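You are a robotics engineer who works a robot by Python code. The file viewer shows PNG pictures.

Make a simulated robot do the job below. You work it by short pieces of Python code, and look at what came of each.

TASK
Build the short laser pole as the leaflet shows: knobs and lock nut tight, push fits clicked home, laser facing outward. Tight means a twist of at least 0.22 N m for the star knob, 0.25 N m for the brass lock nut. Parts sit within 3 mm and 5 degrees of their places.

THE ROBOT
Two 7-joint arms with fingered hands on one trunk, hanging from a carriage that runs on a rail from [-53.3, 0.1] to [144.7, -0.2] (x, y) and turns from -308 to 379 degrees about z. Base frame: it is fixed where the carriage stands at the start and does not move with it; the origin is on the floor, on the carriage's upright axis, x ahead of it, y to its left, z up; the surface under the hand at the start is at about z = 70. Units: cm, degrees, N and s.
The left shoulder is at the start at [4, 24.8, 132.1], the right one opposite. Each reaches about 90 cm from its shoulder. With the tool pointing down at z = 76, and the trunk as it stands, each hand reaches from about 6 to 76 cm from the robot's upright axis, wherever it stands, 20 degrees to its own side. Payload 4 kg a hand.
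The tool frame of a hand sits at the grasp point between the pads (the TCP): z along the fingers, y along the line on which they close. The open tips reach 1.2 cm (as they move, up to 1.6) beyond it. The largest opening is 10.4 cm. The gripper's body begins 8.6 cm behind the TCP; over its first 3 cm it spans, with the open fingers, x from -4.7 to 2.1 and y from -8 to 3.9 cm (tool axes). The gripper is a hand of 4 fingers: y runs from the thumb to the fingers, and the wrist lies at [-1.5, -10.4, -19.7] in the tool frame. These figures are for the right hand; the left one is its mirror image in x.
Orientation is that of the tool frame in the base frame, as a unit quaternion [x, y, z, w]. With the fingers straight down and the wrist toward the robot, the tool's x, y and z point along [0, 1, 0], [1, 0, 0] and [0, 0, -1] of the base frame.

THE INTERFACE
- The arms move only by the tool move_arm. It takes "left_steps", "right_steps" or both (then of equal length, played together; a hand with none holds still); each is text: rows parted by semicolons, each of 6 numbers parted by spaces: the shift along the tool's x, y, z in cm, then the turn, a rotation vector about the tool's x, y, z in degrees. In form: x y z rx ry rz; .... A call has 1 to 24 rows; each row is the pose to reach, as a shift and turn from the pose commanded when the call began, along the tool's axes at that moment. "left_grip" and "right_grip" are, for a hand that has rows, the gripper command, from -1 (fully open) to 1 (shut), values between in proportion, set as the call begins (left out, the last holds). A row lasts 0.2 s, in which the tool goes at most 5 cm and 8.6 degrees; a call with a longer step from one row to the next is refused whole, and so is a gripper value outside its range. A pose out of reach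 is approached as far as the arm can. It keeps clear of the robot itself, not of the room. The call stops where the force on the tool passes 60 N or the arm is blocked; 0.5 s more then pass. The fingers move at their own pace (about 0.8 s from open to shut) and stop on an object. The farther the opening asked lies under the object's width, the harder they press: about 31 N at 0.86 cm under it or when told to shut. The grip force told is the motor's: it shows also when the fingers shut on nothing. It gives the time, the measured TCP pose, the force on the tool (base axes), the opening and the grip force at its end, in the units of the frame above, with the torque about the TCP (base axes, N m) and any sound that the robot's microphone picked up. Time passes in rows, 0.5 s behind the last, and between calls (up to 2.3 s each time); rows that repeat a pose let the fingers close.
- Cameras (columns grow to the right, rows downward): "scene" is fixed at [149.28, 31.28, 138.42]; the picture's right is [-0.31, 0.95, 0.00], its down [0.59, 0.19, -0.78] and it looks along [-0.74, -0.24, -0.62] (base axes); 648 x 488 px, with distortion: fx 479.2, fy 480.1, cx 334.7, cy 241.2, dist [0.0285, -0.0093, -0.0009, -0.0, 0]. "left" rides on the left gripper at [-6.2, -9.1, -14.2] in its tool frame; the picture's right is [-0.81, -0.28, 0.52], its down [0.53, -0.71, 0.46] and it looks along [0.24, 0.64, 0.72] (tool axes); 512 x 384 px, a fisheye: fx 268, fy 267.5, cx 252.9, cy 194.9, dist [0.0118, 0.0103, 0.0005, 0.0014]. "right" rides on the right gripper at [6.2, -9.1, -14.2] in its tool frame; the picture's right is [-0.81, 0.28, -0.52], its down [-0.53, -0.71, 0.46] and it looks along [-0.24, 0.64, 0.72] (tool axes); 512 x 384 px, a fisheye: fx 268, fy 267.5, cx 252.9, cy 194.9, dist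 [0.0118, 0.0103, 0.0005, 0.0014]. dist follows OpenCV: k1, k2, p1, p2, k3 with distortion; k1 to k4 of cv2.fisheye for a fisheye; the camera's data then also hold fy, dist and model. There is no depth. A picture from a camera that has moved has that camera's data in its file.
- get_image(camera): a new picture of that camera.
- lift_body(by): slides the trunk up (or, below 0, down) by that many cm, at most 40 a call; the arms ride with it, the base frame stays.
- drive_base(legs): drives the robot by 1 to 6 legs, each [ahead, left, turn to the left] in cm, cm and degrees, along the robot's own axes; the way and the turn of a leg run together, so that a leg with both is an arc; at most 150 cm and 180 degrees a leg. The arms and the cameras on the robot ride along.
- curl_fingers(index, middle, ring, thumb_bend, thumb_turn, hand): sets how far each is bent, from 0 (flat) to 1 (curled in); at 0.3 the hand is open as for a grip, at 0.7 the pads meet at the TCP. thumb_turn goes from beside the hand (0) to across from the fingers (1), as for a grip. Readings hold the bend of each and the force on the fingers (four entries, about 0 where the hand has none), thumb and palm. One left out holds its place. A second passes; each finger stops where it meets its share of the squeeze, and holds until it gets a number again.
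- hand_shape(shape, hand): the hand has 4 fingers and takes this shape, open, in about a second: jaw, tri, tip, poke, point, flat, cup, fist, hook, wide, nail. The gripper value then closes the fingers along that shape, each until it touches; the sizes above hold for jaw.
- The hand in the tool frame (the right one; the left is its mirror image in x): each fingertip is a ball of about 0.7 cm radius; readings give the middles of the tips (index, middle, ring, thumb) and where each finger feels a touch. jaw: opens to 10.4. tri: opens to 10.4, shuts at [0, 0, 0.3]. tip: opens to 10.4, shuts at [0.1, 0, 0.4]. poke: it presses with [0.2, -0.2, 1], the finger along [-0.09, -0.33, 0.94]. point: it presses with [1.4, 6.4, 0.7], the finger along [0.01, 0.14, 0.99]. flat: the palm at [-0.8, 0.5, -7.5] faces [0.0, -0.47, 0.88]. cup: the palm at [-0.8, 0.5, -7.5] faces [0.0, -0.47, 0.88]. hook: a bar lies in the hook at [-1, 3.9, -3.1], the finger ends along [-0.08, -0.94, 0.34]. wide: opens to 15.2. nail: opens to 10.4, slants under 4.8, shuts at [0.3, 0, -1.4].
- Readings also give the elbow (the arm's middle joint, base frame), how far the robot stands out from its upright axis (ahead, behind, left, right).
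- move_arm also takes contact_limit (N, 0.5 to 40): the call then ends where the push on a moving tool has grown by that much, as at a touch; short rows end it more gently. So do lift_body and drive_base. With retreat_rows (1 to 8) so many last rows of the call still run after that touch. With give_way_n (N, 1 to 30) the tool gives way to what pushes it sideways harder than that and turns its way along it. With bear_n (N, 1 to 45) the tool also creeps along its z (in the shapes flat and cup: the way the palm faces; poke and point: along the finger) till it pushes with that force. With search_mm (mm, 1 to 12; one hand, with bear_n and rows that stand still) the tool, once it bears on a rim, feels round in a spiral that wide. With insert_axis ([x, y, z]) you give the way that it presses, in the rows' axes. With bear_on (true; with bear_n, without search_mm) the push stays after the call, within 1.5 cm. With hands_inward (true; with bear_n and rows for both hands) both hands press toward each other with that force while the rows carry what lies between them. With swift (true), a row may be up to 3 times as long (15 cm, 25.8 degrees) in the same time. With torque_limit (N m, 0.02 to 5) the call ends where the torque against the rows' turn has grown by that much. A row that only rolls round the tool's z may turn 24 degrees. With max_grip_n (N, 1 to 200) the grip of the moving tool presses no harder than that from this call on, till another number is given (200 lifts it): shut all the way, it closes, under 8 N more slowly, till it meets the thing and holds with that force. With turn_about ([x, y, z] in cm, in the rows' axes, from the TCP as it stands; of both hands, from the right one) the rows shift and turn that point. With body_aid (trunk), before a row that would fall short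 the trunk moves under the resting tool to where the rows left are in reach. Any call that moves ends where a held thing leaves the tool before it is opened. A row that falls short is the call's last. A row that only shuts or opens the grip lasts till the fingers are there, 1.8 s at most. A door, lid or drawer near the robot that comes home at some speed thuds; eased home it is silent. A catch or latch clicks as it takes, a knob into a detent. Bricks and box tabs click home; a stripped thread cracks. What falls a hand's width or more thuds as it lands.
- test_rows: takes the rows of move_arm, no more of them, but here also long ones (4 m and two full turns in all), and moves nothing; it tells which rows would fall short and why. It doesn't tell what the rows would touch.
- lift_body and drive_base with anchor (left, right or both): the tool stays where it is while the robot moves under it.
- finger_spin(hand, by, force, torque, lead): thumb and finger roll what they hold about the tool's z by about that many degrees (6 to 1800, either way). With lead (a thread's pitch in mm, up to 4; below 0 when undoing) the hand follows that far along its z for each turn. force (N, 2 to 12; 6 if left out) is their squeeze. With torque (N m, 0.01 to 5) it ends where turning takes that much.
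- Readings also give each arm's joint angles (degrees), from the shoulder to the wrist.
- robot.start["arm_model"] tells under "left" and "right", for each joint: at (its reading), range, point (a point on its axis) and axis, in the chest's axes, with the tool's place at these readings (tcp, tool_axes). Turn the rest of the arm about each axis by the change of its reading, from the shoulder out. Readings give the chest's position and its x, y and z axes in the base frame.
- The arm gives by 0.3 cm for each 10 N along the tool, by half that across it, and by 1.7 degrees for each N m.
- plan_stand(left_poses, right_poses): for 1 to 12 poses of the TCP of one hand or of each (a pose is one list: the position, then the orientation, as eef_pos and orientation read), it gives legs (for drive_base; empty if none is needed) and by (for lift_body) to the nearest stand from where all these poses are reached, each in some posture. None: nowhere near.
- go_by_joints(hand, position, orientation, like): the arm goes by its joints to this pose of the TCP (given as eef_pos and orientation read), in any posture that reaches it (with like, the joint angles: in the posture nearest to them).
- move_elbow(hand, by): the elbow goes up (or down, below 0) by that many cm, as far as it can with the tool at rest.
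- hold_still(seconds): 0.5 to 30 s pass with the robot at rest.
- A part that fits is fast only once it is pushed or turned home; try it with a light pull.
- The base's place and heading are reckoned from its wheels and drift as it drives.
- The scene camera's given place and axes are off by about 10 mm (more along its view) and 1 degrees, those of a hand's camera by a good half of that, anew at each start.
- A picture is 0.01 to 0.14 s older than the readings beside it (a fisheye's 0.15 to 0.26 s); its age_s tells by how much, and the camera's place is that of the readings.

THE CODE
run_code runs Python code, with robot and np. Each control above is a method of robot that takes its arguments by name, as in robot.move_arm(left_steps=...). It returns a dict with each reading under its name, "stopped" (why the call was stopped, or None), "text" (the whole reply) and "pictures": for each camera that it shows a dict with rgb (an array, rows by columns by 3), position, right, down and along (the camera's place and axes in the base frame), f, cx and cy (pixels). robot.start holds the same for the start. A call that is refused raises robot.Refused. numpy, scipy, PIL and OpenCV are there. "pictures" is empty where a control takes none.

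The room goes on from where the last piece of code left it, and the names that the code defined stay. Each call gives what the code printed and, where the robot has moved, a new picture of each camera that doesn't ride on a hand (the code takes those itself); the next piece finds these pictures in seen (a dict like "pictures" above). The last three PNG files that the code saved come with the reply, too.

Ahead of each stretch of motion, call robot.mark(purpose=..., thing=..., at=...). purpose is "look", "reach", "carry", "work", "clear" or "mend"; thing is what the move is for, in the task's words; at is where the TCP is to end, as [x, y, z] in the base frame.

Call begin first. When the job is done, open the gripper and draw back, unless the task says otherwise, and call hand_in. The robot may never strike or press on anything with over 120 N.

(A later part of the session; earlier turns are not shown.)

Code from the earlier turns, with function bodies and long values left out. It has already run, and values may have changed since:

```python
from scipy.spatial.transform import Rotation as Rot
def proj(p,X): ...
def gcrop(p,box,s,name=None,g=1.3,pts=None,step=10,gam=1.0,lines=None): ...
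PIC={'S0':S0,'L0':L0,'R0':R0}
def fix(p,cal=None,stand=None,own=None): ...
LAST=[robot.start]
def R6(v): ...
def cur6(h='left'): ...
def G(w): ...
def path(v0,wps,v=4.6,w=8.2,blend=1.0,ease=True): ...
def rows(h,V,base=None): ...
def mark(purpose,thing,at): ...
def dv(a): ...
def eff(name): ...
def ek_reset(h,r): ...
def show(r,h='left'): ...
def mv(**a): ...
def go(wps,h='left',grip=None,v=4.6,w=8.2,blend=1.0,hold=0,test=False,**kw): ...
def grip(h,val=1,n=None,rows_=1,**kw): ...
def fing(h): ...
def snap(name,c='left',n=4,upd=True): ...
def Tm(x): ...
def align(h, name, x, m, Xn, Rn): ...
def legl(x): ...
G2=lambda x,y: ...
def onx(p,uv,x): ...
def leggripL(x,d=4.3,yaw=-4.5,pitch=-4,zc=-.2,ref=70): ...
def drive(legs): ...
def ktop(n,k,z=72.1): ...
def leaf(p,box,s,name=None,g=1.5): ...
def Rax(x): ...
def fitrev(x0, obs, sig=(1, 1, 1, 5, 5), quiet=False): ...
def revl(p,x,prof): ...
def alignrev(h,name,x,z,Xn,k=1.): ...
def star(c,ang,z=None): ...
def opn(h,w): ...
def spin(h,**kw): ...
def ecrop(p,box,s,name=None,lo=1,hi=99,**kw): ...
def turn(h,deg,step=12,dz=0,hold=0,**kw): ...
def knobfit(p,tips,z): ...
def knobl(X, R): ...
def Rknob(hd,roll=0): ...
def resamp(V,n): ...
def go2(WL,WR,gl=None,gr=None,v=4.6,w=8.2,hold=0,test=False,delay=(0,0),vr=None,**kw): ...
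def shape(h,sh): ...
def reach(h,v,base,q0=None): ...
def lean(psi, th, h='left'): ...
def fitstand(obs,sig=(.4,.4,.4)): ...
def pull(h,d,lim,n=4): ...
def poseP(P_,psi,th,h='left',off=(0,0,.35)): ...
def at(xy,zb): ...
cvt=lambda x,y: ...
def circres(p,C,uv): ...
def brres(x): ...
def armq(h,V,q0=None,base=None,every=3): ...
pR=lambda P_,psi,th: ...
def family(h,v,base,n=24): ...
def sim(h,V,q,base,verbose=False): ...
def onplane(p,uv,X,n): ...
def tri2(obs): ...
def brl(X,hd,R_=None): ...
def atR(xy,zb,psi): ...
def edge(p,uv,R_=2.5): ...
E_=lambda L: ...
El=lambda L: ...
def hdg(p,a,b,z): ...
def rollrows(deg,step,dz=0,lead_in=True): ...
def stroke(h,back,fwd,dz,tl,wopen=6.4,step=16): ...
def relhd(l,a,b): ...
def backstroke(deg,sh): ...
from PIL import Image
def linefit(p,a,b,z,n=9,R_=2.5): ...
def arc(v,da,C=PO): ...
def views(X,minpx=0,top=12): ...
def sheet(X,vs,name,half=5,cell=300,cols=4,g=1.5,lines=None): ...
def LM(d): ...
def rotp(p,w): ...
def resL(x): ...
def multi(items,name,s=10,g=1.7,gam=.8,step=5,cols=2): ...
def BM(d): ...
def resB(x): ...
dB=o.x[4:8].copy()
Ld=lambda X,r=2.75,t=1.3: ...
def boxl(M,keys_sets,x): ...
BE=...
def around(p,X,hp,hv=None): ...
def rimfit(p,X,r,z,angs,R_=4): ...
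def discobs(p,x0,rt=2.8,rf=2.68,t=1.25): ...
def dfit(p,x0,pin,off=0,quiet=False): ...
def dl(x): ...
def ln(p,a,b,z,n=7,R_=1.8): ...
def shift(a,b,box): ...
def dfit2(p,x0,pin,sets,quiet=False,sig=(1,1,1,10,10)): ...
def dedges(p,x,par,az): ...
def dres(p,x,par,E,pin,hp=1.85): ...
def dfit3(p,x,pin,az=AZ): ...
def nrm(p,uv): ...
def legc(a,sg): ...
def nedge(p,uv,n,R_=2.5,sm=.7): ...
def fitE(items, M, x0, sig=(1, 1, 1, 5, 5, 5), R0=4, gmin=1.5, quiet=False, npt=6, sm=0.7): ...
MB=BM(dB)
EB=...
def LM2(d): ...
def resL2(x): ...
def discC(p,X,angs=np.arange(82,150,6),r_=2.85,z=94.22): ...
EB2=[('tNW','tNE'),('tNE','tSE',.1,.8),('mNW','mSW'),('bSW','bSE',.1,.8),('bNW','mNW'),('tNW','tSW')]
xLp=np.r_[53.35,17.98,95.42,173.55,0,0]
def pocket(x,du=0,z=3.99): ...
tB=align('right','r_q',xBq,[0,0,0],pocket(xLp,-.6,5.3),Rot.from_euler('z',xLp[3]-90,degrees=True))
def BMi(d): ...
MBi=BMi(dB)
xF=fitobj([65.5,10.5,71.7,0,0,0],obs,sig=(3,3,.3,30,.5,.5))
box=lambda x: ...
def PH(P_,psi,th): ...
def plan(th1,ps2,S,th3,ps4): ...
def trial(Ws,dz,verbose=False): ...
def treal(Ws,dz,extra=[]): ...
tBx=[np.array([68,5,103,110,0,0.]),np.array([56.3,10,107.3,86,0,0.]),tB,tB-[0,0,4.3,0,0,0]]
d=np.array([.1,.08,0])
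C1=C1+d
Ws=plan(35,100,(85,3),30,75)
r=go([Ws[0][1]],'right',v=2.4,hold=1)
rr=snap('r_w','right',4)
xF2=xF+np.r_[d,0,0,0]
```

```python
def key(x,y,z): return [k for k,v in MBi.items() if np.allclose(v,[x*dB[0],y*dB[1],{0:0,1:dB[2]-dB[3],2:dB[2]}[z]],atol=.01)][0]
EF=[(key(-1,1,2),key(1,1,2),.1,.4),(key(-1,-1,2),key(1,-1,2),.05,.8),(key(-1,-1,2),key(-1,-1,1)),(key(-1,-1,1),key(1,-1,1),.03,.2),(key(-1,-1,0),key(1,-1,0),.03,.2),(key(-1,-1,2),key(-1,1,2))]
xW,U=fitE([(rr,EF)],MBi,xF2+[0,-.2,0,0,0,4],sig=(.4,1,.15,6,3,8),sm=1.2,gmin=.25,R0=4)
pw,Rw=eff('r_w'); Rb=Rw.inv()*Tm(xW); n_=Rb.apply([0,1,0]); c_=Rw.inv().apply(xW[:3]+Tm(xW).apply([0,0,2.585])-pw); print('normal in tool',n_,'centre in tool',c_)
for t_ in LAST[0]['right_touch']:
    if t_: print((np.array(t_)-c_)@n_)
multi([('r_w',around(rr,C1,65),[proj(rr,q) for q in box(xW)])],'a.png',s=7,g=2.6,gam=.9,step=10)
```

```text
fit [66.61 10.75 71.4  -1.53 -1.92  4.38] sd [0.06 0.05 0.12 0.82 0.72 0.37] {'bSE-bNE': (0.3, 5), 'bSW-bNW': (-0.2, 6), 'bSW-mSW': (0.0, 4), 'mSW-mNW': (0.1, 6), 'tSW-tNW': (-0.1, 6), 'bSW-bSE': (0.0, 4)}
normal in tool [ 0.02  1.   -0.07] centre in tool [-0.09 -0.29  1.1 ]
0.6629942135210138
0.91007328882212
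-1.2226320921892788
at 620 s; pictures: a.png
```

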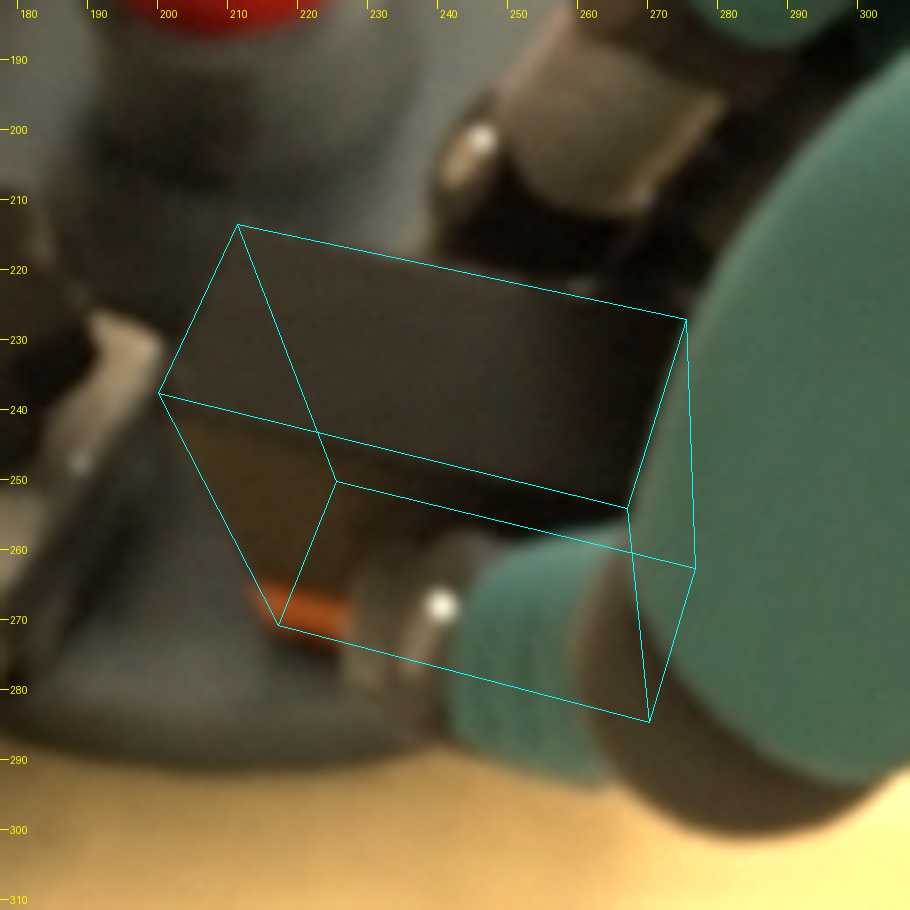

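```python
v1,v2=Ws[1][0]-[0,0,2.5,0,0,0],Ws[1][2]
mark('mend','battery',v2)
r=go([v1+[0,0,.8,0,0,0],v1+[.5,0,3,0,0,0],v2+[0,0,2.6,0,0,0],v2+[0,0,.7,0,0,0]],'right',v=4,w=7.5,hold=1); fing('right')
if not r['stopped']:
    V=[v2+[0,0,z,0,0,0] for z in(.45,.25,.05,-.15,-.3)]
    r=mv(right_steps=rows('right',V),contact_limit=2.5); show(r,'right'); fing('right')
rr=snap('r_x','right',4); s=snap('s_x','scene',3)
gcrop(rr,(150,150,350,330),5,'a.png',g=2,gam=.9,step=10); gcrop(s,(230,200,380,320),7,'b.png',g=1.6,step=10)
```

```text
t 623.1 stop: None | est [ 84.29   3.05  73.36 100.05   9.57 -54.23] meas [ 84.25   3.11  73.49 100.12   9.6  -54.29] F [0.0, -0.1, -0.3] T [-0.05, 0.03, 0.0] w 1.2 gf 10.2
   tips [[0.78, 0.76, 0.38], [-0.88, 0.96, 0.42], [-2.53, -0.47, -6.63], [0.06, -2.08, 0.31]] ff [5.4, 4.3, 0.0, 0.1, 9.8, 0.1] touch [[0.77, 0.39, 0.38], [-0.92, 0.38, 0.38], None, [0.07, -1.53, 0.26]]
t 624.8 stop: stopped in row 5 (right hand): the force on the tool changed by as much as was asked; the commanded pose now lies on the row's line, as far along as the tool got | est [ 84.16   2.98  72.52 100.12   9.59 -54.19] meas [ 84.16   2.98  72.52 100.12   9.59 -54.19] F [0.4, 0.2, 1.7] T [-0.01, 0.02, -0.02] w 1.23 gf 10.1
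    {'stopped in row 5 (right hand)': "the force on the tool changed by as much as was asked; the commanded pose now lies on the row's line, as far along as the tool got"}
   tips [[0.9, 0.79, 0.44], [-0.88, 0.96, 0.42], [-2.53, -0.47, -6.63], [-0.03, -2.07, 0.38]] ff [4.9, 5.2, 0.1, 0.0, 10.2, 0.0] touch [[0.82, 0.32, 0.34], [-0.84, 0.56, 0.46], None, [-0.04, -1.55, 0.32]]
at 625 s; pictures: scene, a.png, b.png
```

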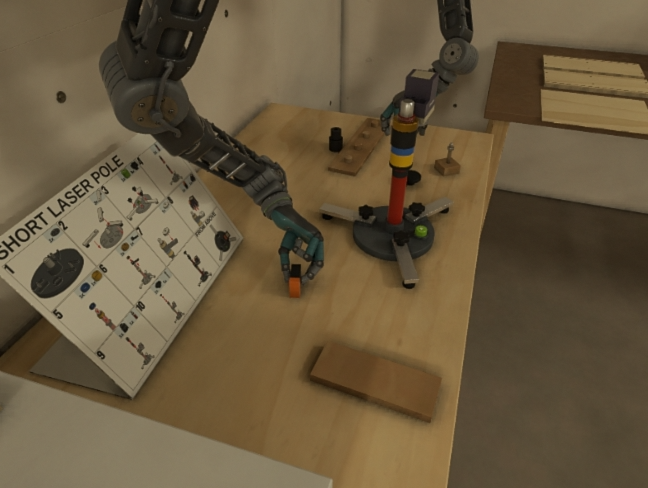

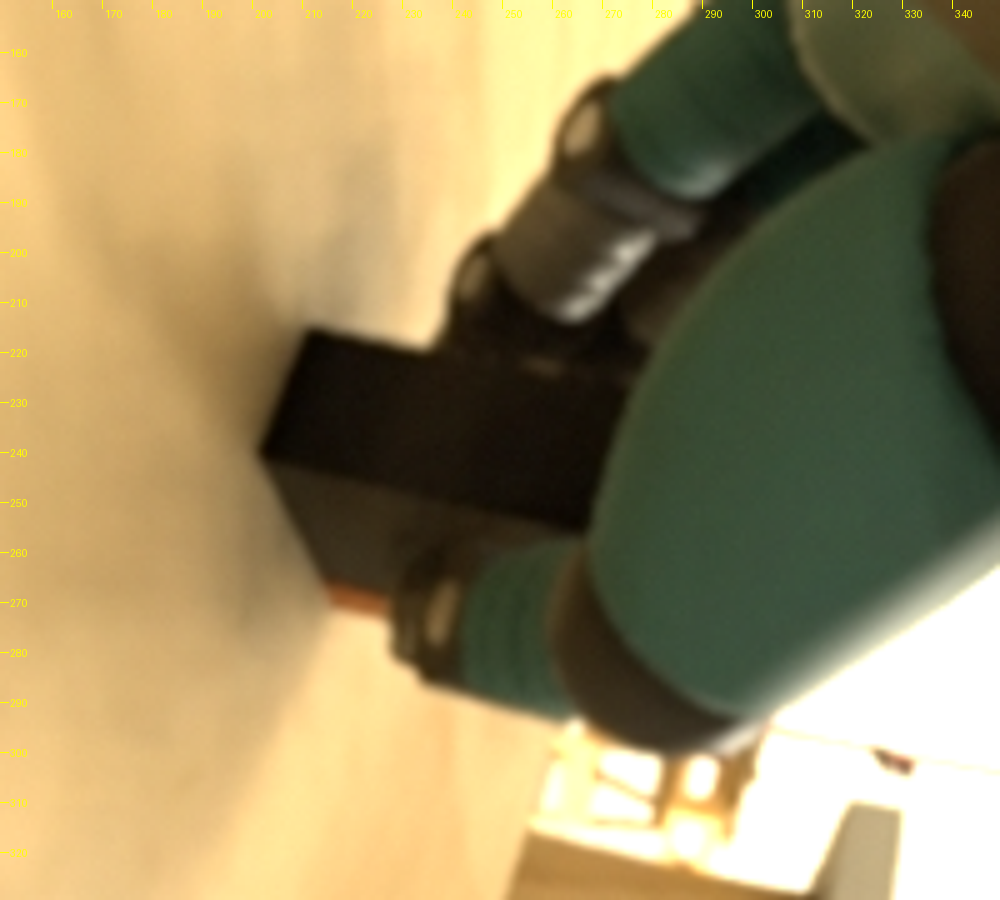

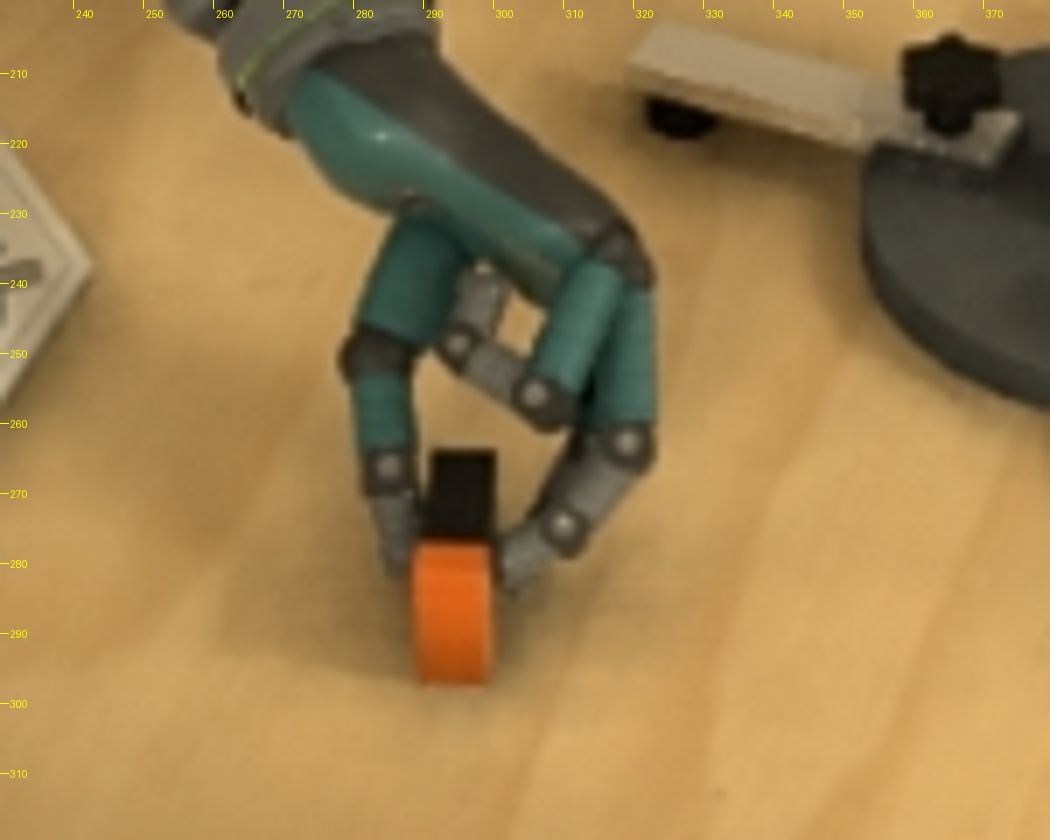

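```python
c=cur6('right'); Cs=c[:3]+R6(c).apply([-.09,-.5,.75]); print(Cs); Cs[2]=72.11
def PC(C,ps,th,back=.5): 
    v=np.r_[0,0,0,lean(ps,th,'right')]; v[:3]=np.array(C)-R6(v).apply([0,-.4,.35+back]); return v
W=[PC(Cs,101,-35,1.2),PC(Cs,102,10,1.2),PC(Cs,103,30,.5)]
go(W,'right',test=True)
mark('mend','battery',W[-1])
opn('right',4.4)
r=go(W,'right',hold=2); fing('right')
rr=snap('r_y','right',4); s=snap('s_y','scene',3)
def BMs(d):  # on its narrow side, orange toward +x, origin at the lower face
    M=BM(d); return {k:[v[2]-d[2]/2,v[1],d[0]-v[0]] for k,v in M.items()}
MBs=BMs(dB); xS=np.r_[Cs[:2],70,13,0,0]
boxs=lambda x:[x[:3]+Tm(x).apply([MBs[k] for k in ks]) for ks in BE]
multi([('r_y',around(rr,Cs,65),[proj(rr,q) for q in boxs(xS)])],'a.png',s=7,g=2,gam=.9,step=10); gcrop(s,(230,200,380,320),7,'b.png',g=1.6,step=10,lines=[proj(s,q) for q in boxs(xS)])
```

```text
[84.87  2.73 72.11]
12 rows: every row is in reach
t 626.3 stop: None | est [ 84.14   3.06  72.48 100.12   9.6  -54.16] meas [ 84.17   2.98  72.49 100.12   9.59 -54.19] F [-0.17, 0.1, 0.67] T [0.02, -0.03, 0.0] w 4.32 gf 0.0
t 629.4 stop: None | est [ 85.18   3.16  72.85 102.99  -6.75  29.33] meas [ 85.14   3.05  72.86 102.99  -6.75  29.57] F [-0.13, -0.05, 0.06] T [0.01, 0.01, 0.01] w 4.32 gf 0.0
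   tips [[0.81, 2.79, 0.37], [-0.82, 3.03, 0.38], [-2.51, -0.67, -5.45], [-0.01, -2.95, 0.28]] ff [0.0, 0.0, 0.0, 0.0, 0.0, 0.1] touch None
at 629 s; pictures: scene, a.png, b.png
```

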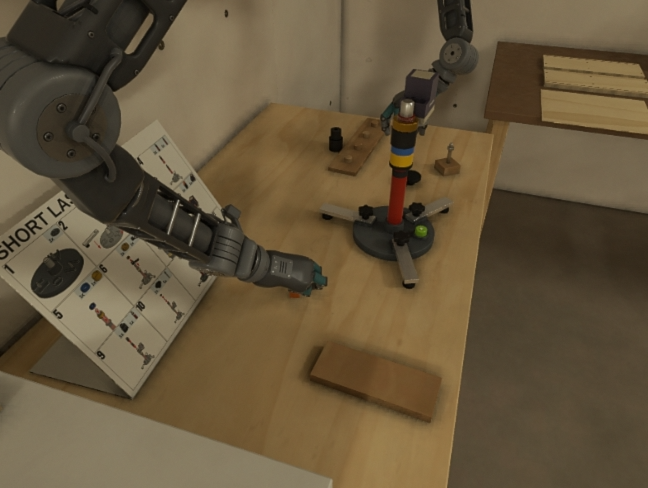

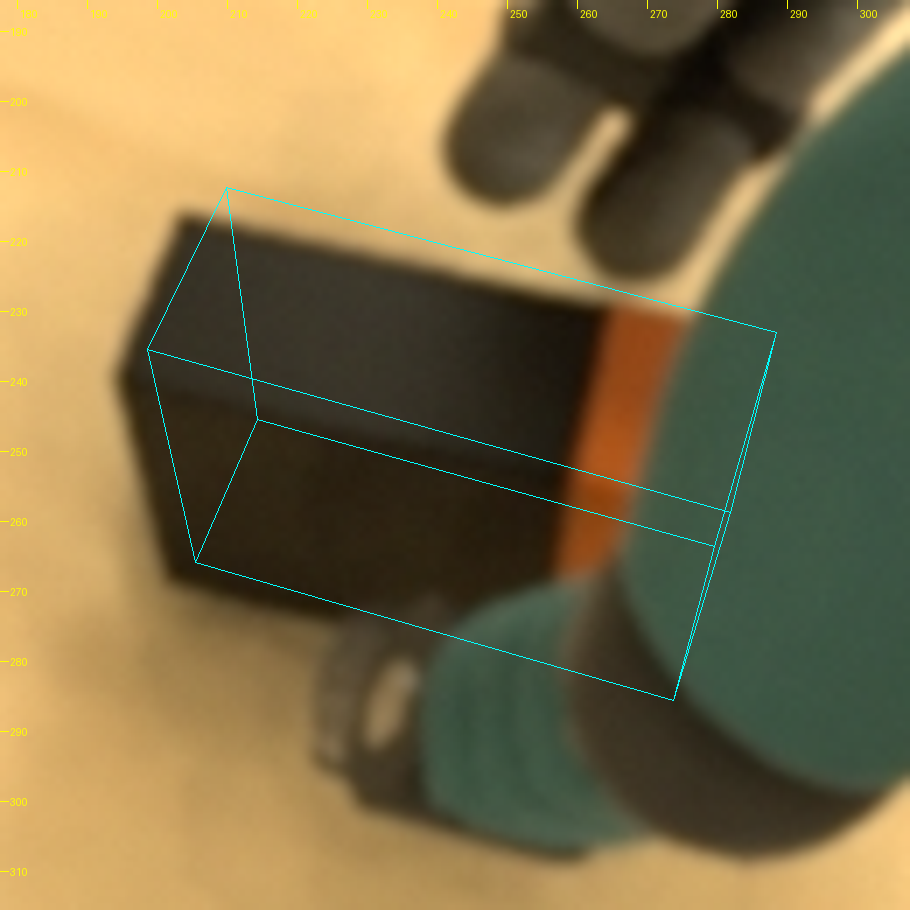

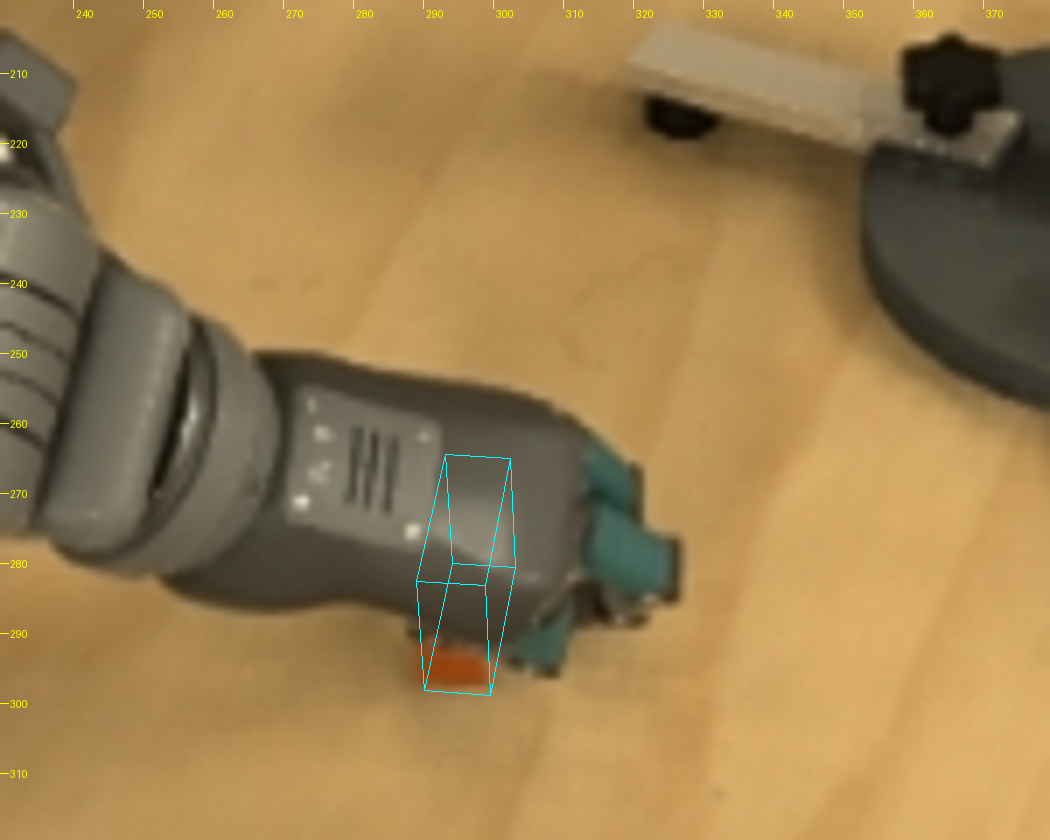

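```python
ES=[('bSW','mSW'),('bSE','mSE'),('bSW','bSE'),('bSE','bNE'),('bNE','mNE',.05,.3),('mSW','mSE'),('mSE','mNE',.1,.6)]
xS1,U=fitE([(rr,ES)],MBs,xS+[-.35,-.25,0,3,0,0],sig=(1,1,.05,6,.3,.3),sm=1.2,gmin=.3,R0=4)
grip('right',1,10)
rr=snap('r_z','right',4)
xS2,U=fitE([(rr,ES)],MBs,xS1,sig=(.5,1,.08,6,1,6),sm=1.2,gmin=.3,R0=5)
gcrop(rr,around(rr,Cs,65),7,'a.png',g=2,gam=.9,step=10,pts=U[0],lines=[proj(rr,q) for q in boxs(xS2)])
# hand pose that stands the battery upright: orange (+x of the side frame) up
Rn=Rot.from_euler('z',-13,degrees=True)*Rot.from_euler('y',-90,degrees=True)
v4=align('right','r_z',xS2,[0,0,2.11],[85,3,72.585],Rn); print(cur6('right'),v4,R6(v4).apply([6.2,-9.1,-14.2])+v4[:3])
c=cur6('right'); W=[c+[0,0,.8,0,0,0],c+[0,0,2.8,0,0,0],v4+[0,0,2.4,0,0,0],v4+[0,0,.7,0,0,0]]; go(W+[v4],'right',test=True)
```

```text
fit [84.71  2.45 70.1  16.7   0.53 -0.15] sd [0.04 0.03 0.05 0.63 0.38 0.25] {'bSW-mSW': (0.9, 6), 'bSE-mSE': (-0.5, 6), 'bSW-bSE': (0.2, 6), 'bSE-bNE': (0.1, 6), 'bNE-mNE': (-0.1, 6), 'mSW-mSE': (-0.2, 6), 'mSE-mNE': (-0.1, 5)}
t 630.9 stop: None | est [ 85.18   3.16  72.83 102.91  -6.74  29.41] meas [ 85.14   3.04  72.84 102.75  -6.7   29.59] F [-0.03, 0.09, -0.05] T [-0.03, -0.01, 0.02] w 1.51 gf 9.8
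   tips [[0.82, 1.18, 0.42], [-0.89, 1.45, 0.36], [-2.54, -0.73, -5.62], [-0.02, -1.64, 0.32]] ff [3.5, 2.0, 0.0, 0.0, 5.6, 0.0] touch [[0.96, 0.7, 0.35], [-0.88, 0.94, 0.31], None, [0.02, -1.21, 0.26]]
fit [84.64  2.66 70.14 18.34  0.52  0.03] sd [0.04 0.03 0.05 0.66 0.38 0.34] {'bSW-mSW': (1.1, 5), 'bSE-mSE': (-0.4, 6), 'bSW-bSE': (0.1, 6), 'bSE-bNE': (0.1, 6), 'bNE-mNE': (-0.1, 6), 'mSW-mSE': (-0.1, 6), 'mSE-mNE': (-0.4, 4)}
[ 85.19   3.19  72.82 102.89  -6.74  29.43] [ 84.51   3.45  73.25  73.85 -10.38 -59.58] [67.43 -2.06 74.02]
13 rows: every row is in reach
at 631 s; pictures: scene, a.png
```

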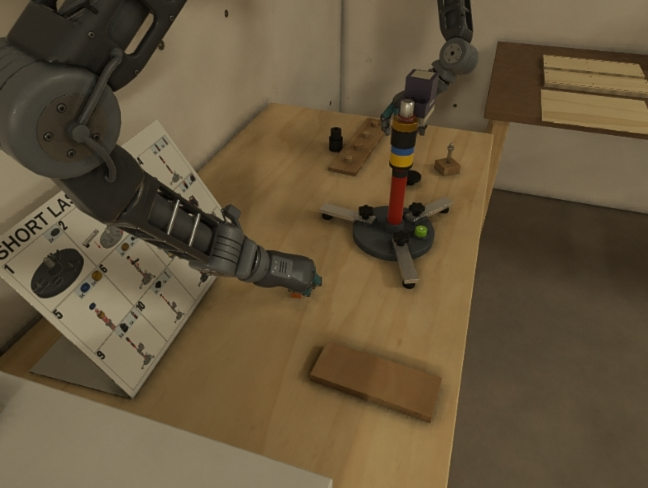

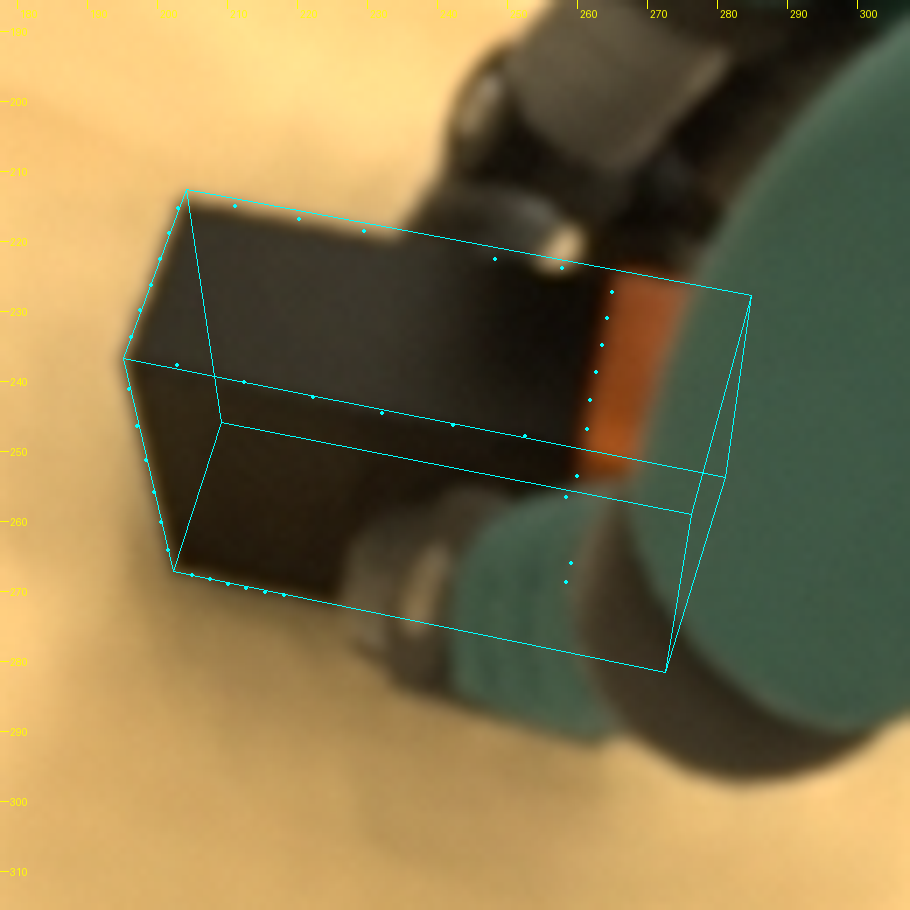

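```python
mark('mend','battery',v4)
r=go(W,'right',v=4,w=7.5,hold=1); fing('right')
if not r['stopped']:
    V=[v4+[0,0,z,0,0,0] for z in(.45,.25,.05,-.15,-.3)]
    r=mv(right_steps=rows('right',V),contact_limit=2.5); show(r,'right'); fing('right')
rr=snap('r_A','right',4); s=snap('s_A','scene',3)
gcrop(rr,(150,150,350,330),5,'a.png',g=2,gam=.9,step=10); gcrop(s,(230,200,380,320),7,'b.png',g=1.6,step=10,lines=[proj(s,q) for q in boxl(MB,BE,np.array([85,3,70,-13.]))])
```

```text
t 634.1 stop: None | est [ 84.5    3.45  73.98  73.84 -10.33 -59.59] meas [ 84.47   3.42  74.1   73.78 -10.06 -59.61] F [0.4, -0.1, -1.1] T [0.0, 0.01, 0.0] w 1.12 gf 10.2
   tips [[0.82, 1.18, 0.42], [-0.81, 1.29, 0.35], [-2.53, -0.39, -6.5], [0.04, -1.58, 0.45]] ff [6.9, 3.4, 0.1, 0.0, 10.4, 0.0] touch [[0.87, 0.81, 0.41], [-0.89, 0.85, 0.31], None, [0.07, -1.08, 0.4]]
t 635.6 stop: stopped in row 5 (right hand): the force on the tool changed by as much as was asked; the commanded pose now lies on the row's line, as far along as the tool got | est [ 84.45   3.36  73.38  74.06 -10.5  -59.5 ] meas [ 84.45   3.36  73.38  74.06 -10.5  -59.5 ] F [0.2, 1.0, 0.7] T [0.0, 0.03, 0.02] w 1.14 gf 9.8
    {'stopped in row 5 (right hand)': "the force on the tool changed by as much as was asked; the commanded pose now lies on the row's line, as far along as the tool got"}
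   tips [[0.82, 1.18, 0.42], [-0.78, 1.4, 0.34], [-2.53, -0.39, -6.5], [0.0, -1.68, 0.3]] ff [6.4, 4.3, 0.0, 0.0, 10.7, 0.0] touch [[0.9, 0.73, 0.4], [-0.83, 0.9, 0.32], None, [0.03, -1.11, 0.4]]
at 636 s; pictures: scene, a.png, b.png
```

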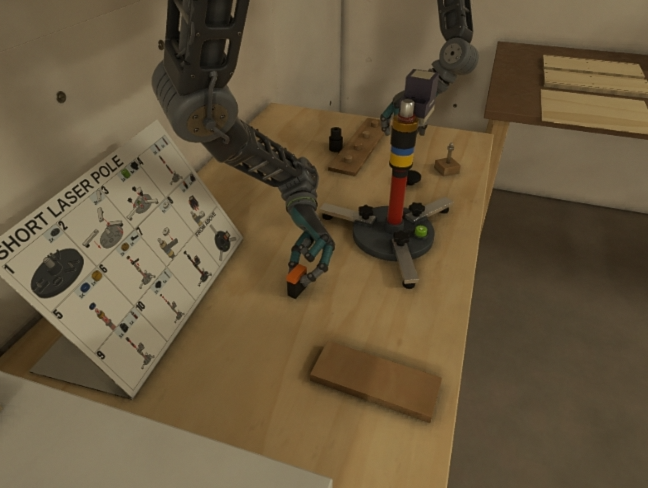

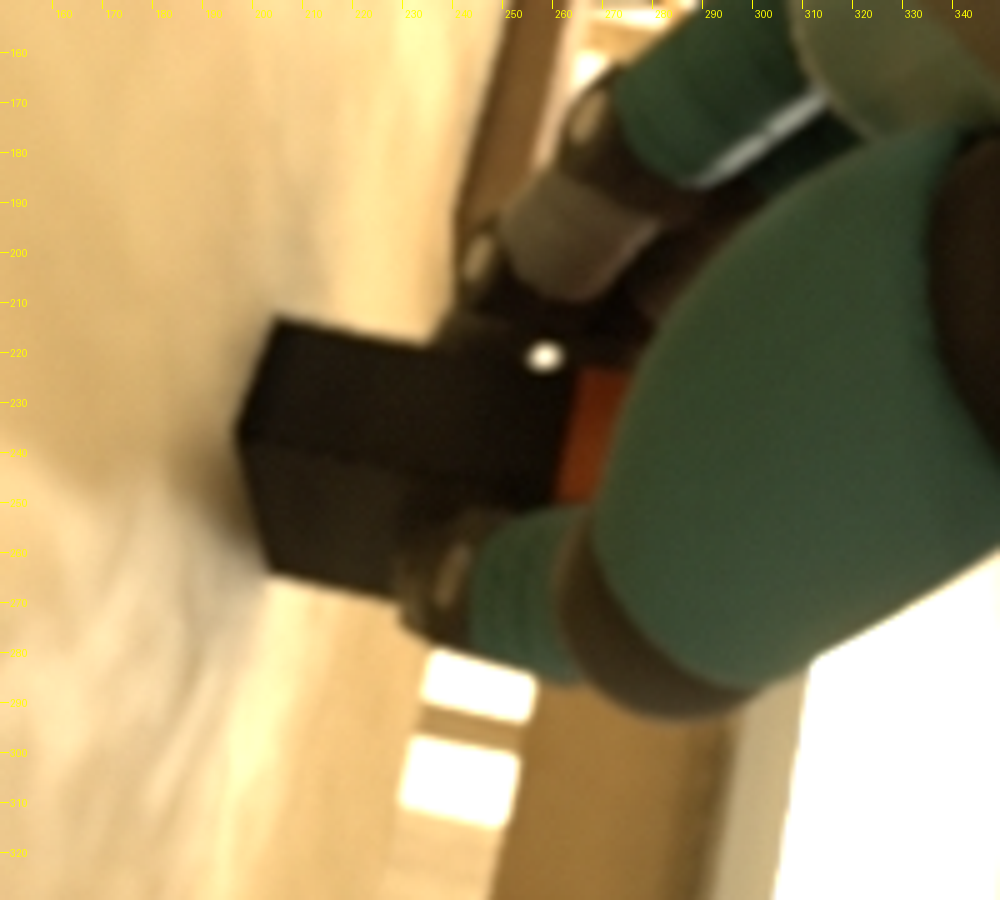

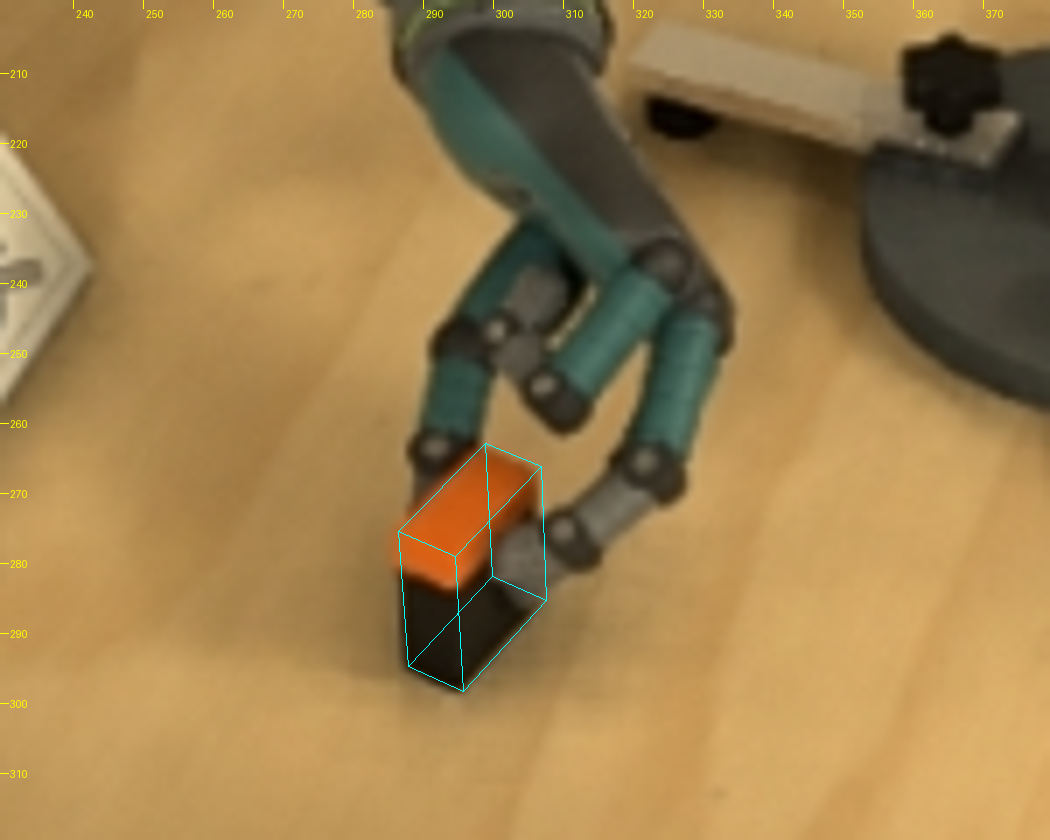

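```python
c=cur6('right'); ax=R6(c).apply([0,0,-1]); v5=np.array([84.95,3.0,79,167,0,0.]); v5[:2]-=.27*dv(257)[:2]
W=[c+np.r_[ax*1.0+[0,0,2.2],0,0,0],np.r_[84.2,3.1,79,85,-6,-42],np.r_[84.8,3.2,79.5,130,0,-12],v5]
go(W+[v5-[0,0,4.5,0,0,0]],'right',test=True); armq('right',path(c,W),every=3)
mark('mend','battery',v5-[0,0,4.45,0,0,0])
opn('right',6.4)
r=go(W,'right',hold=2)
rr=snap('r_B','right',4); s=snap('s_B','scene',3)
xB3,U=fitE([(rr,EB)],MB,np.r_[84.95,3,70,167,0,0],sig=(1,1,.05,5,.1,.1),sm=1.)
gcrop(rr,around(rr,xB3[:3]+[0,0,3],55),8,'b.png',g=1.6,pts=U[0],lines=[proj(rr,q) for q in boxl(MB,BE,xB3)],step=5)
```

```text
16 rows: every row is in reach
[ 84.   3.  76.  75. -10. -57.] q [ -33.    1.  -52.   69.  -81. -102.   74.] err 0.0 el [ 91. -12. 111.]
[ 84.   3.  79.  89.  -6. -40.] q [-42.  19. -55.  99. -72. -87.  66.] err 0.0 el [101. -16. 114.]
[ 85.   3.  79. 108.  -3. -27.] q [-35.  38. -66. 113. -55. -75.  63.] err 0.0 el [110. -11. 116.]
[ 85.   3.  79. 127.  -0. -14.] q [-24.  54. -76. 119. -48. -56.  64.] err 0.0 el [117.  -5. 119.]
[ 85.   3.  79. 149.   0.  -6.] q [-14.  63. -81. 120. -41. -34.  53.] err 0.0 el [120.  -1. 122.]
[ 85.   3.  79. 167.   0.   0.] q [ -4.  66. -87. 118. -27. -17.  34.] err 0.0 el [121.   2. 123.]
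t 636.9 stop: None | est [ 84.49   3.38  73.39  73.93 -10.61 -59.61] meas [ 84.46   3.37  73.38  73.91 -10.6  -59.64] F [0.09, 0.17, 0.18] T [0.01, -0.01, 0.03] w 6.32 gf 0.1
t 640.9 stop: None | est [ 85.01   3.25  78.95 166.98   0.03  -0.02] meas [ 85.02   3.23  78.86 166.94   0.07  -0.09] F [-0.26, 0.1, -0.04] T [-0.01, -0.03, 0.02] w 6.33 gf 0.1
fit [ 85.18   3.06  70.   166.88  -0.05   0.02] sd [0.02 0.02 0.04 0.38 0.11 0.1 ] {'tNW-tNE': (0.0, 6), 'tNE-tSE': (-0.1, 6), 'mNW-mSW': (0.1, 6), 'mSW-mSE': (0.2, 6), 'bSW-bSE': (-0.1, 6), 'bSE-mSE': (-0.1, 6), 'bNW-mNW': (0.0, 6)}
at 641 s; pictures: scene, b.png
```

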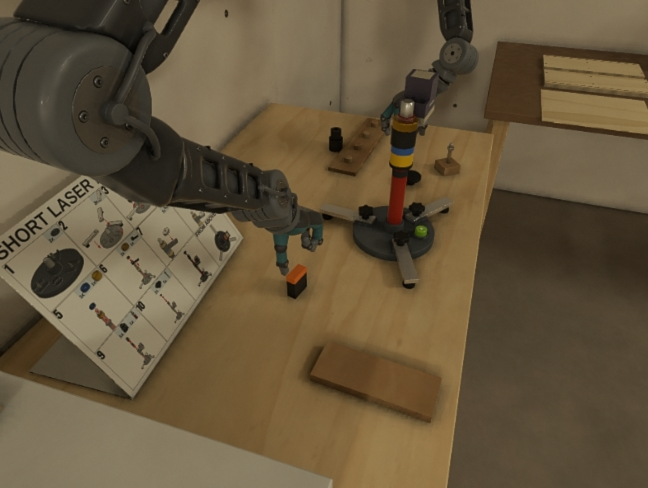

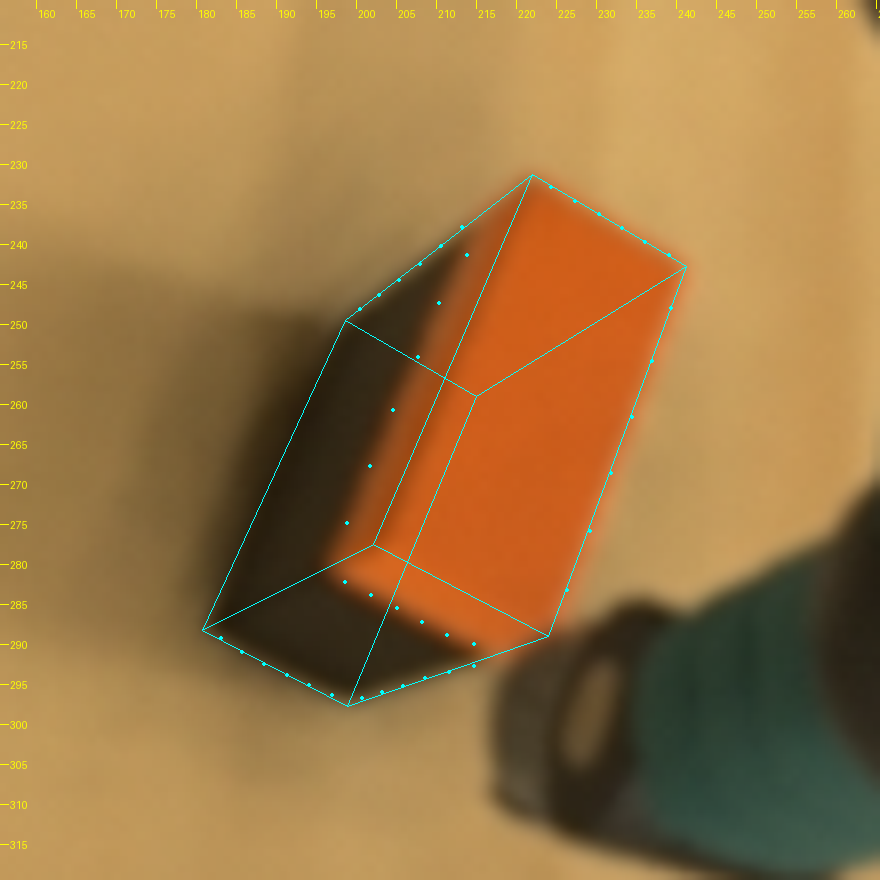

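```python
pB_,_=eff('r_B'); c=cur6('right')
v6=np.r_[xB3[:2]-.22*dv(256.9)[:2]+.15*dv(166.9)[:2],74.55,166.9,0,0]+np.r_[c[:3]-pB_,0,0,0]; print(v6)
r=go([np.r_[v6[:2],77,v6[3:]],v6],'right',grip=G(5.6),v=2.2,hold=1); fing('right')
rr=snap('r_C','right',3)
def tipc(name,h):
    p,R=eff(name); T_=np.array(PIC[name]['r'][h+'_fingertips'])[[0,1,3]]; P_=p+R.apply(T_); q=fix(PIC[name]); out=[]
    for X in P_:
        d=X-q['position']; d/=np.linalg.norm(d); a=np.cross(d,[0,0,1.]); a/=np.linalg.norm(a); b=np.cross(d,a); out.append(np.array([X+.7*(np.cos(t)*a+np.sin(t)*b) for t in np.linspace(0,2*np.pi,30)]))
    return out
a_=gcrop(rr,(185,175,305,310),5,None,g=1.9,lines=[proj(rr,q) for q in boxl(MB,BE,xB3)+tipc('r_C','right')],step=10)
grip('right',1,10,rows_=2)
rr=snap('r_D','right',4)
xB4,U=fitE([(rr,EB2)],MB,xB3,sig=(1,1,.05,5,2,2),sm=1.); pD_,RD_=eff('r_D'); print('in tool',RD_.inv().apply(xB4[:3]-pD_))
b_=gcrop(rr,(185,175,305,310),5,None,g=1.9,lines=[proj(rr,q) for q in boxl(MB,BE,xB4)+tipc('r_D','right')],step=10)
im=Image.new('RGB',(a_.width*2,a_.height)); im.paste(a_,(0,0)); im.paste(b_,(a_.width,0)); im.save('a.png')
```

```text
[ 85.09   3.31  74.55 166.9    0.     0.  ]
t 641.8 stop: None | est [ 85.08   3.25  74.57 166.91   0.    -0.02] meas [ 85.06   3.07  74.65 166.94   0.07  -0.09] F [-0.7, -0.8, 0.1] T [0.03, -0.02, 0.0] w 5.56 gf 0.0
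   tips [[0.94, 3.48, 0.48], [-0.94, 3.53, 0.41], [-2.42, -0.72, -5.58], [-0.07, -3.58, 0.29]] ff [0.1, 0.0, 0.0, 0.0, 0.0, 0.1] touch None
t 643.3 stop: None | est [ 85.07   3.22  74.6  166.92   0.05  -0.04] meas [ 85.08   3.06  74.67 166.94   0.07  -0.09] F [0.15, -0.09, 0.04] T [0.03, 0.04, -0.02] w 3.56 gf 10.0
   tips [[0.88, 2.55, 0.45], [-0.82, 2.36, 0.4], [-2.55, -0.59, -5.86], [0.0, -2.82, 0.3]] ff [3.9, 5.6, 0.0, 0.0, 9.6, 0.0] touch [[0.96, 1.95, 0.41], [-0.86, 1.98, 0.31], None, [0.04, -2.24, 0.23]]
fit [ 85.23   3.18  70.   165.88  -0.2   -0.51] sd [0.02 0.03 0.04 0.44 0.56 0.39] {'tNW-tNE': (-0.0, 6), 'tNE-tSE': (-0.0, 5), 'mNW-mSW': (-0.0, 6), 'bSW-bSE': (0.0, 6), 'bNW-mNW': (0.0, 6), 'tNW-tSW': (0.0, 5)}
in tool [ 0.02 -0.17  4.61]
at 643 s; pictures: scene, a.png
```

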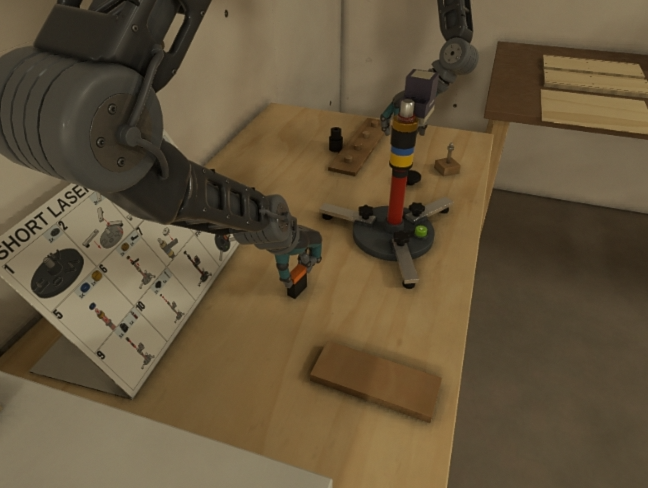

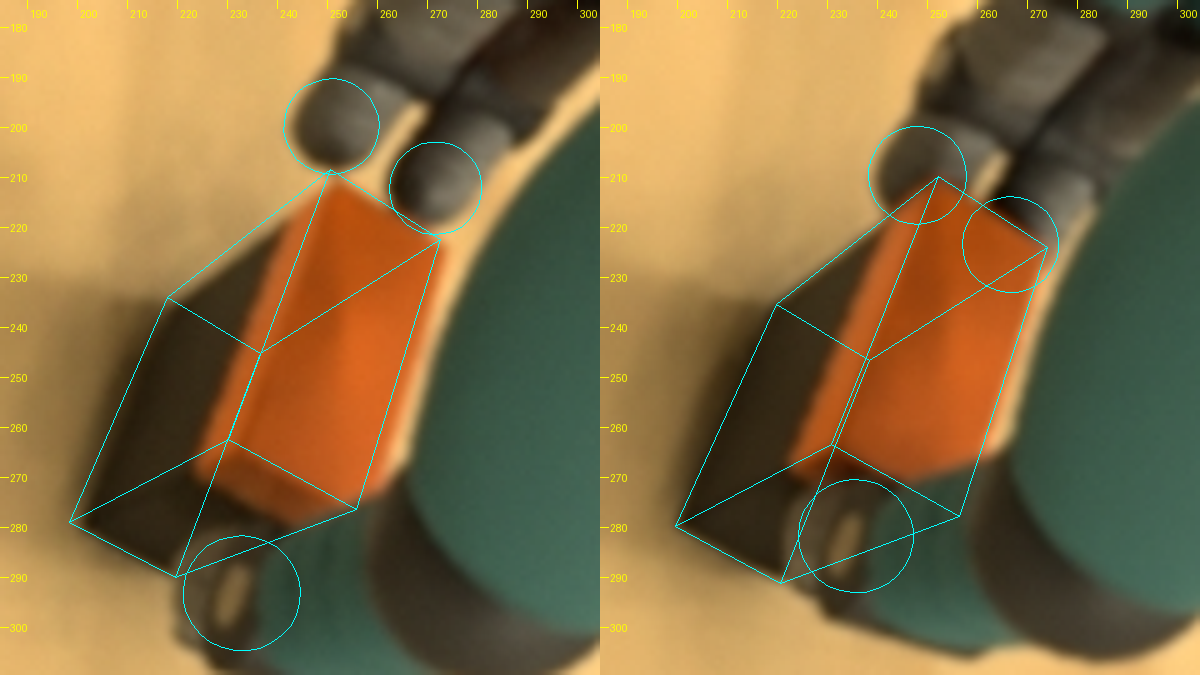

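```python
r=mv(right_steps='0 0 0 0 0 0; -0.28 0 0 0 0 -0.8',right_grip=G(4.9)); show(r,'right')
grip('right',1,10,rows_=2)
rr=snap('r_E','right',4)
xB5,U=fitE([(rr,EB2)],MB,xB4,sig=(1,1,.05,5,2,2),sm=1.); pE_,RE_=eff('r_E'); print('in tool',RE_.inv().apply(xB5[:3]-pE_))
gcrop(rr,(185,175,305,310),6,'a.png',g=1.9,lines=[proj(rr,q) for q in boxl(MB,BE,xB5)+tipc('r_E','right')],step=10)
```

```text
t 644.8 stop: None | est [ 85.13   3.5   74.6  167.75   0.1   -0.06] meas [ 85.16   3.48  74.54 167.93   0.23  -0.11] F [-0.1, -0.7, 0.2] T [0.0, 0.0, 0.0] w 4.88 gf 0.0
t 646.1 stop: None | est [ 85.14   3.5   74.59 167.77   0.11  -0.06] meas [ 85.18   3.5   74.53 167.93   0.23  -0.11] F [0.19, 0.2, 0.06] T [0.0, 0.0, 0.0] w 3.47 gf 7.8
   tips [[0.91, 2.67, 0.42], [-0.86, 1.84, 0.15], [-2.48, -0.74, -5.87], [-0.03, -2.43, 0.33]] ff [5.7, 0.4, 0.0, 0.0, 5.9, 0.1] touch [[0.94, 2.24, 0.38], [-0.25, 1.89, 0.17], None, [-0.01, -2.0, 0.29]]
fit [ 85.01   3.02  70.15 171.36  -0.63  -1.24] sd [0.03 0.07 0.1  0.56 0.94 0.77] {'tNW-tNE': (-0.1, 6), 'tNE-tSE': (-0.4, 6), 'mNW-mSW': (0.2, 6), 'bSW-bSE': (-0.0, 6), 'tNW-tSW': (0.1, 5)}
in tool [0.54 0.03 4.45]
at 646 s; pictures: scene, a.png
```

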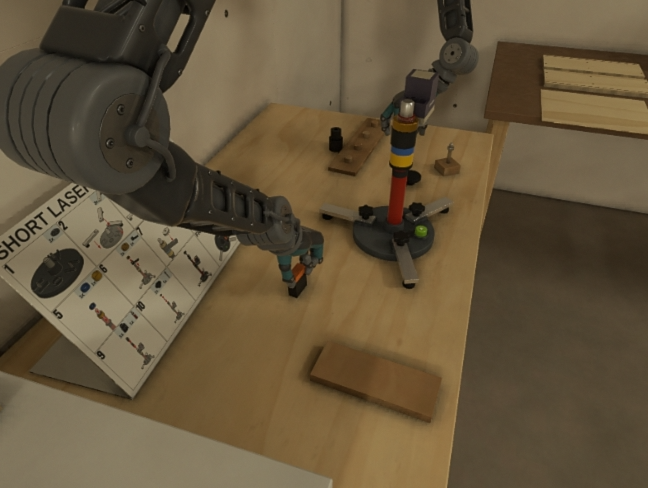

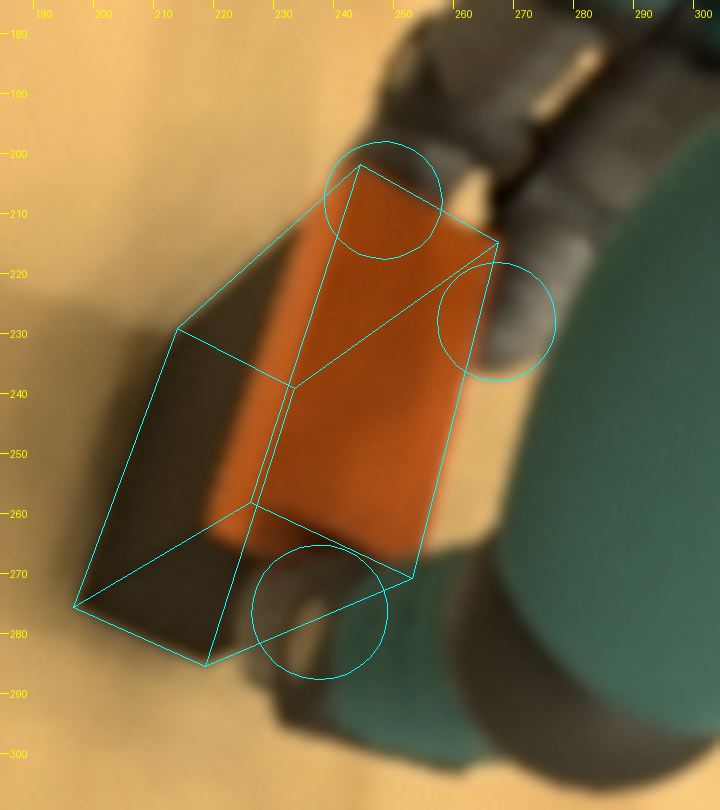

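```python
opn('right',5.7)
rr=snap('r_F','right',3)
xB6,U=fitE([(rr,EB2)],MB,np.r_[xB5[:2],70,xB5[3],0,0],sig=(1,1,.05,5,.1,.1),sm=1.)
pF_,_=eff('r_F'); c=cur6('right')
v7=poseP(np.r_[xB6[:2],74.2],xB6[3],25,'right',off=(0,-.15,.38))+np.r_[c[:3]-pF_,0,0,0]; print(v7)
print(robot.test_rows(right_steps=rows('right',path(c,[v7])))['text'].split('\n')[0])
vI=poseP(pocket(xLp,0,1.22+4.2),83.55,25,'right',off=(0,-.15,.38)); print(vI)
Wt=np.array([v7,np.r_[v7[:2],90,v7[3:]],np.r_[70,6,103,lean(125,25,'right')],np.r_[57,9,108,vI[3:]],vI+[0,0,5,0,0,0],vI])
Wt[1:,2]-=12
print(robot.test_rows(right_steps=rows('right',Wt))['text'].split('\n')[0])
```

```text
t 647.3 stop: None | est [ 85.16   3.53  74.59 167.8    0.14  -0.09] meas [ 85.17   3.5   74.55 167.93   0.23  -0.11] F [0.16, -0.06, 0.19] T [-0.02, 0.02, -0.01] w 5.67 gf 0.1
fit [ 84.96   3.11  70.   171.23   0.    -0.06] sd [0.02 0.02 0.03 0.37 0.1  0.12] {'tNW-tNE': (0.1, 6), 'tNE-tSE': (-0.2, 6), 'mNW-mSW': (0.0, 6), 'bSW-bSE': (-0.1, 6), 'bNW-mNW': (0.1, 6), 'tNW-tSW': (0.4, 5)}
[ 84.83   3.29  74.54 171.23 -24.71   3.81]
every row is in reach
[ 55.96  17.84 101.18  83.55   2.81  24.84]
every row is in reach
at 647 s; pictures: scene
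```

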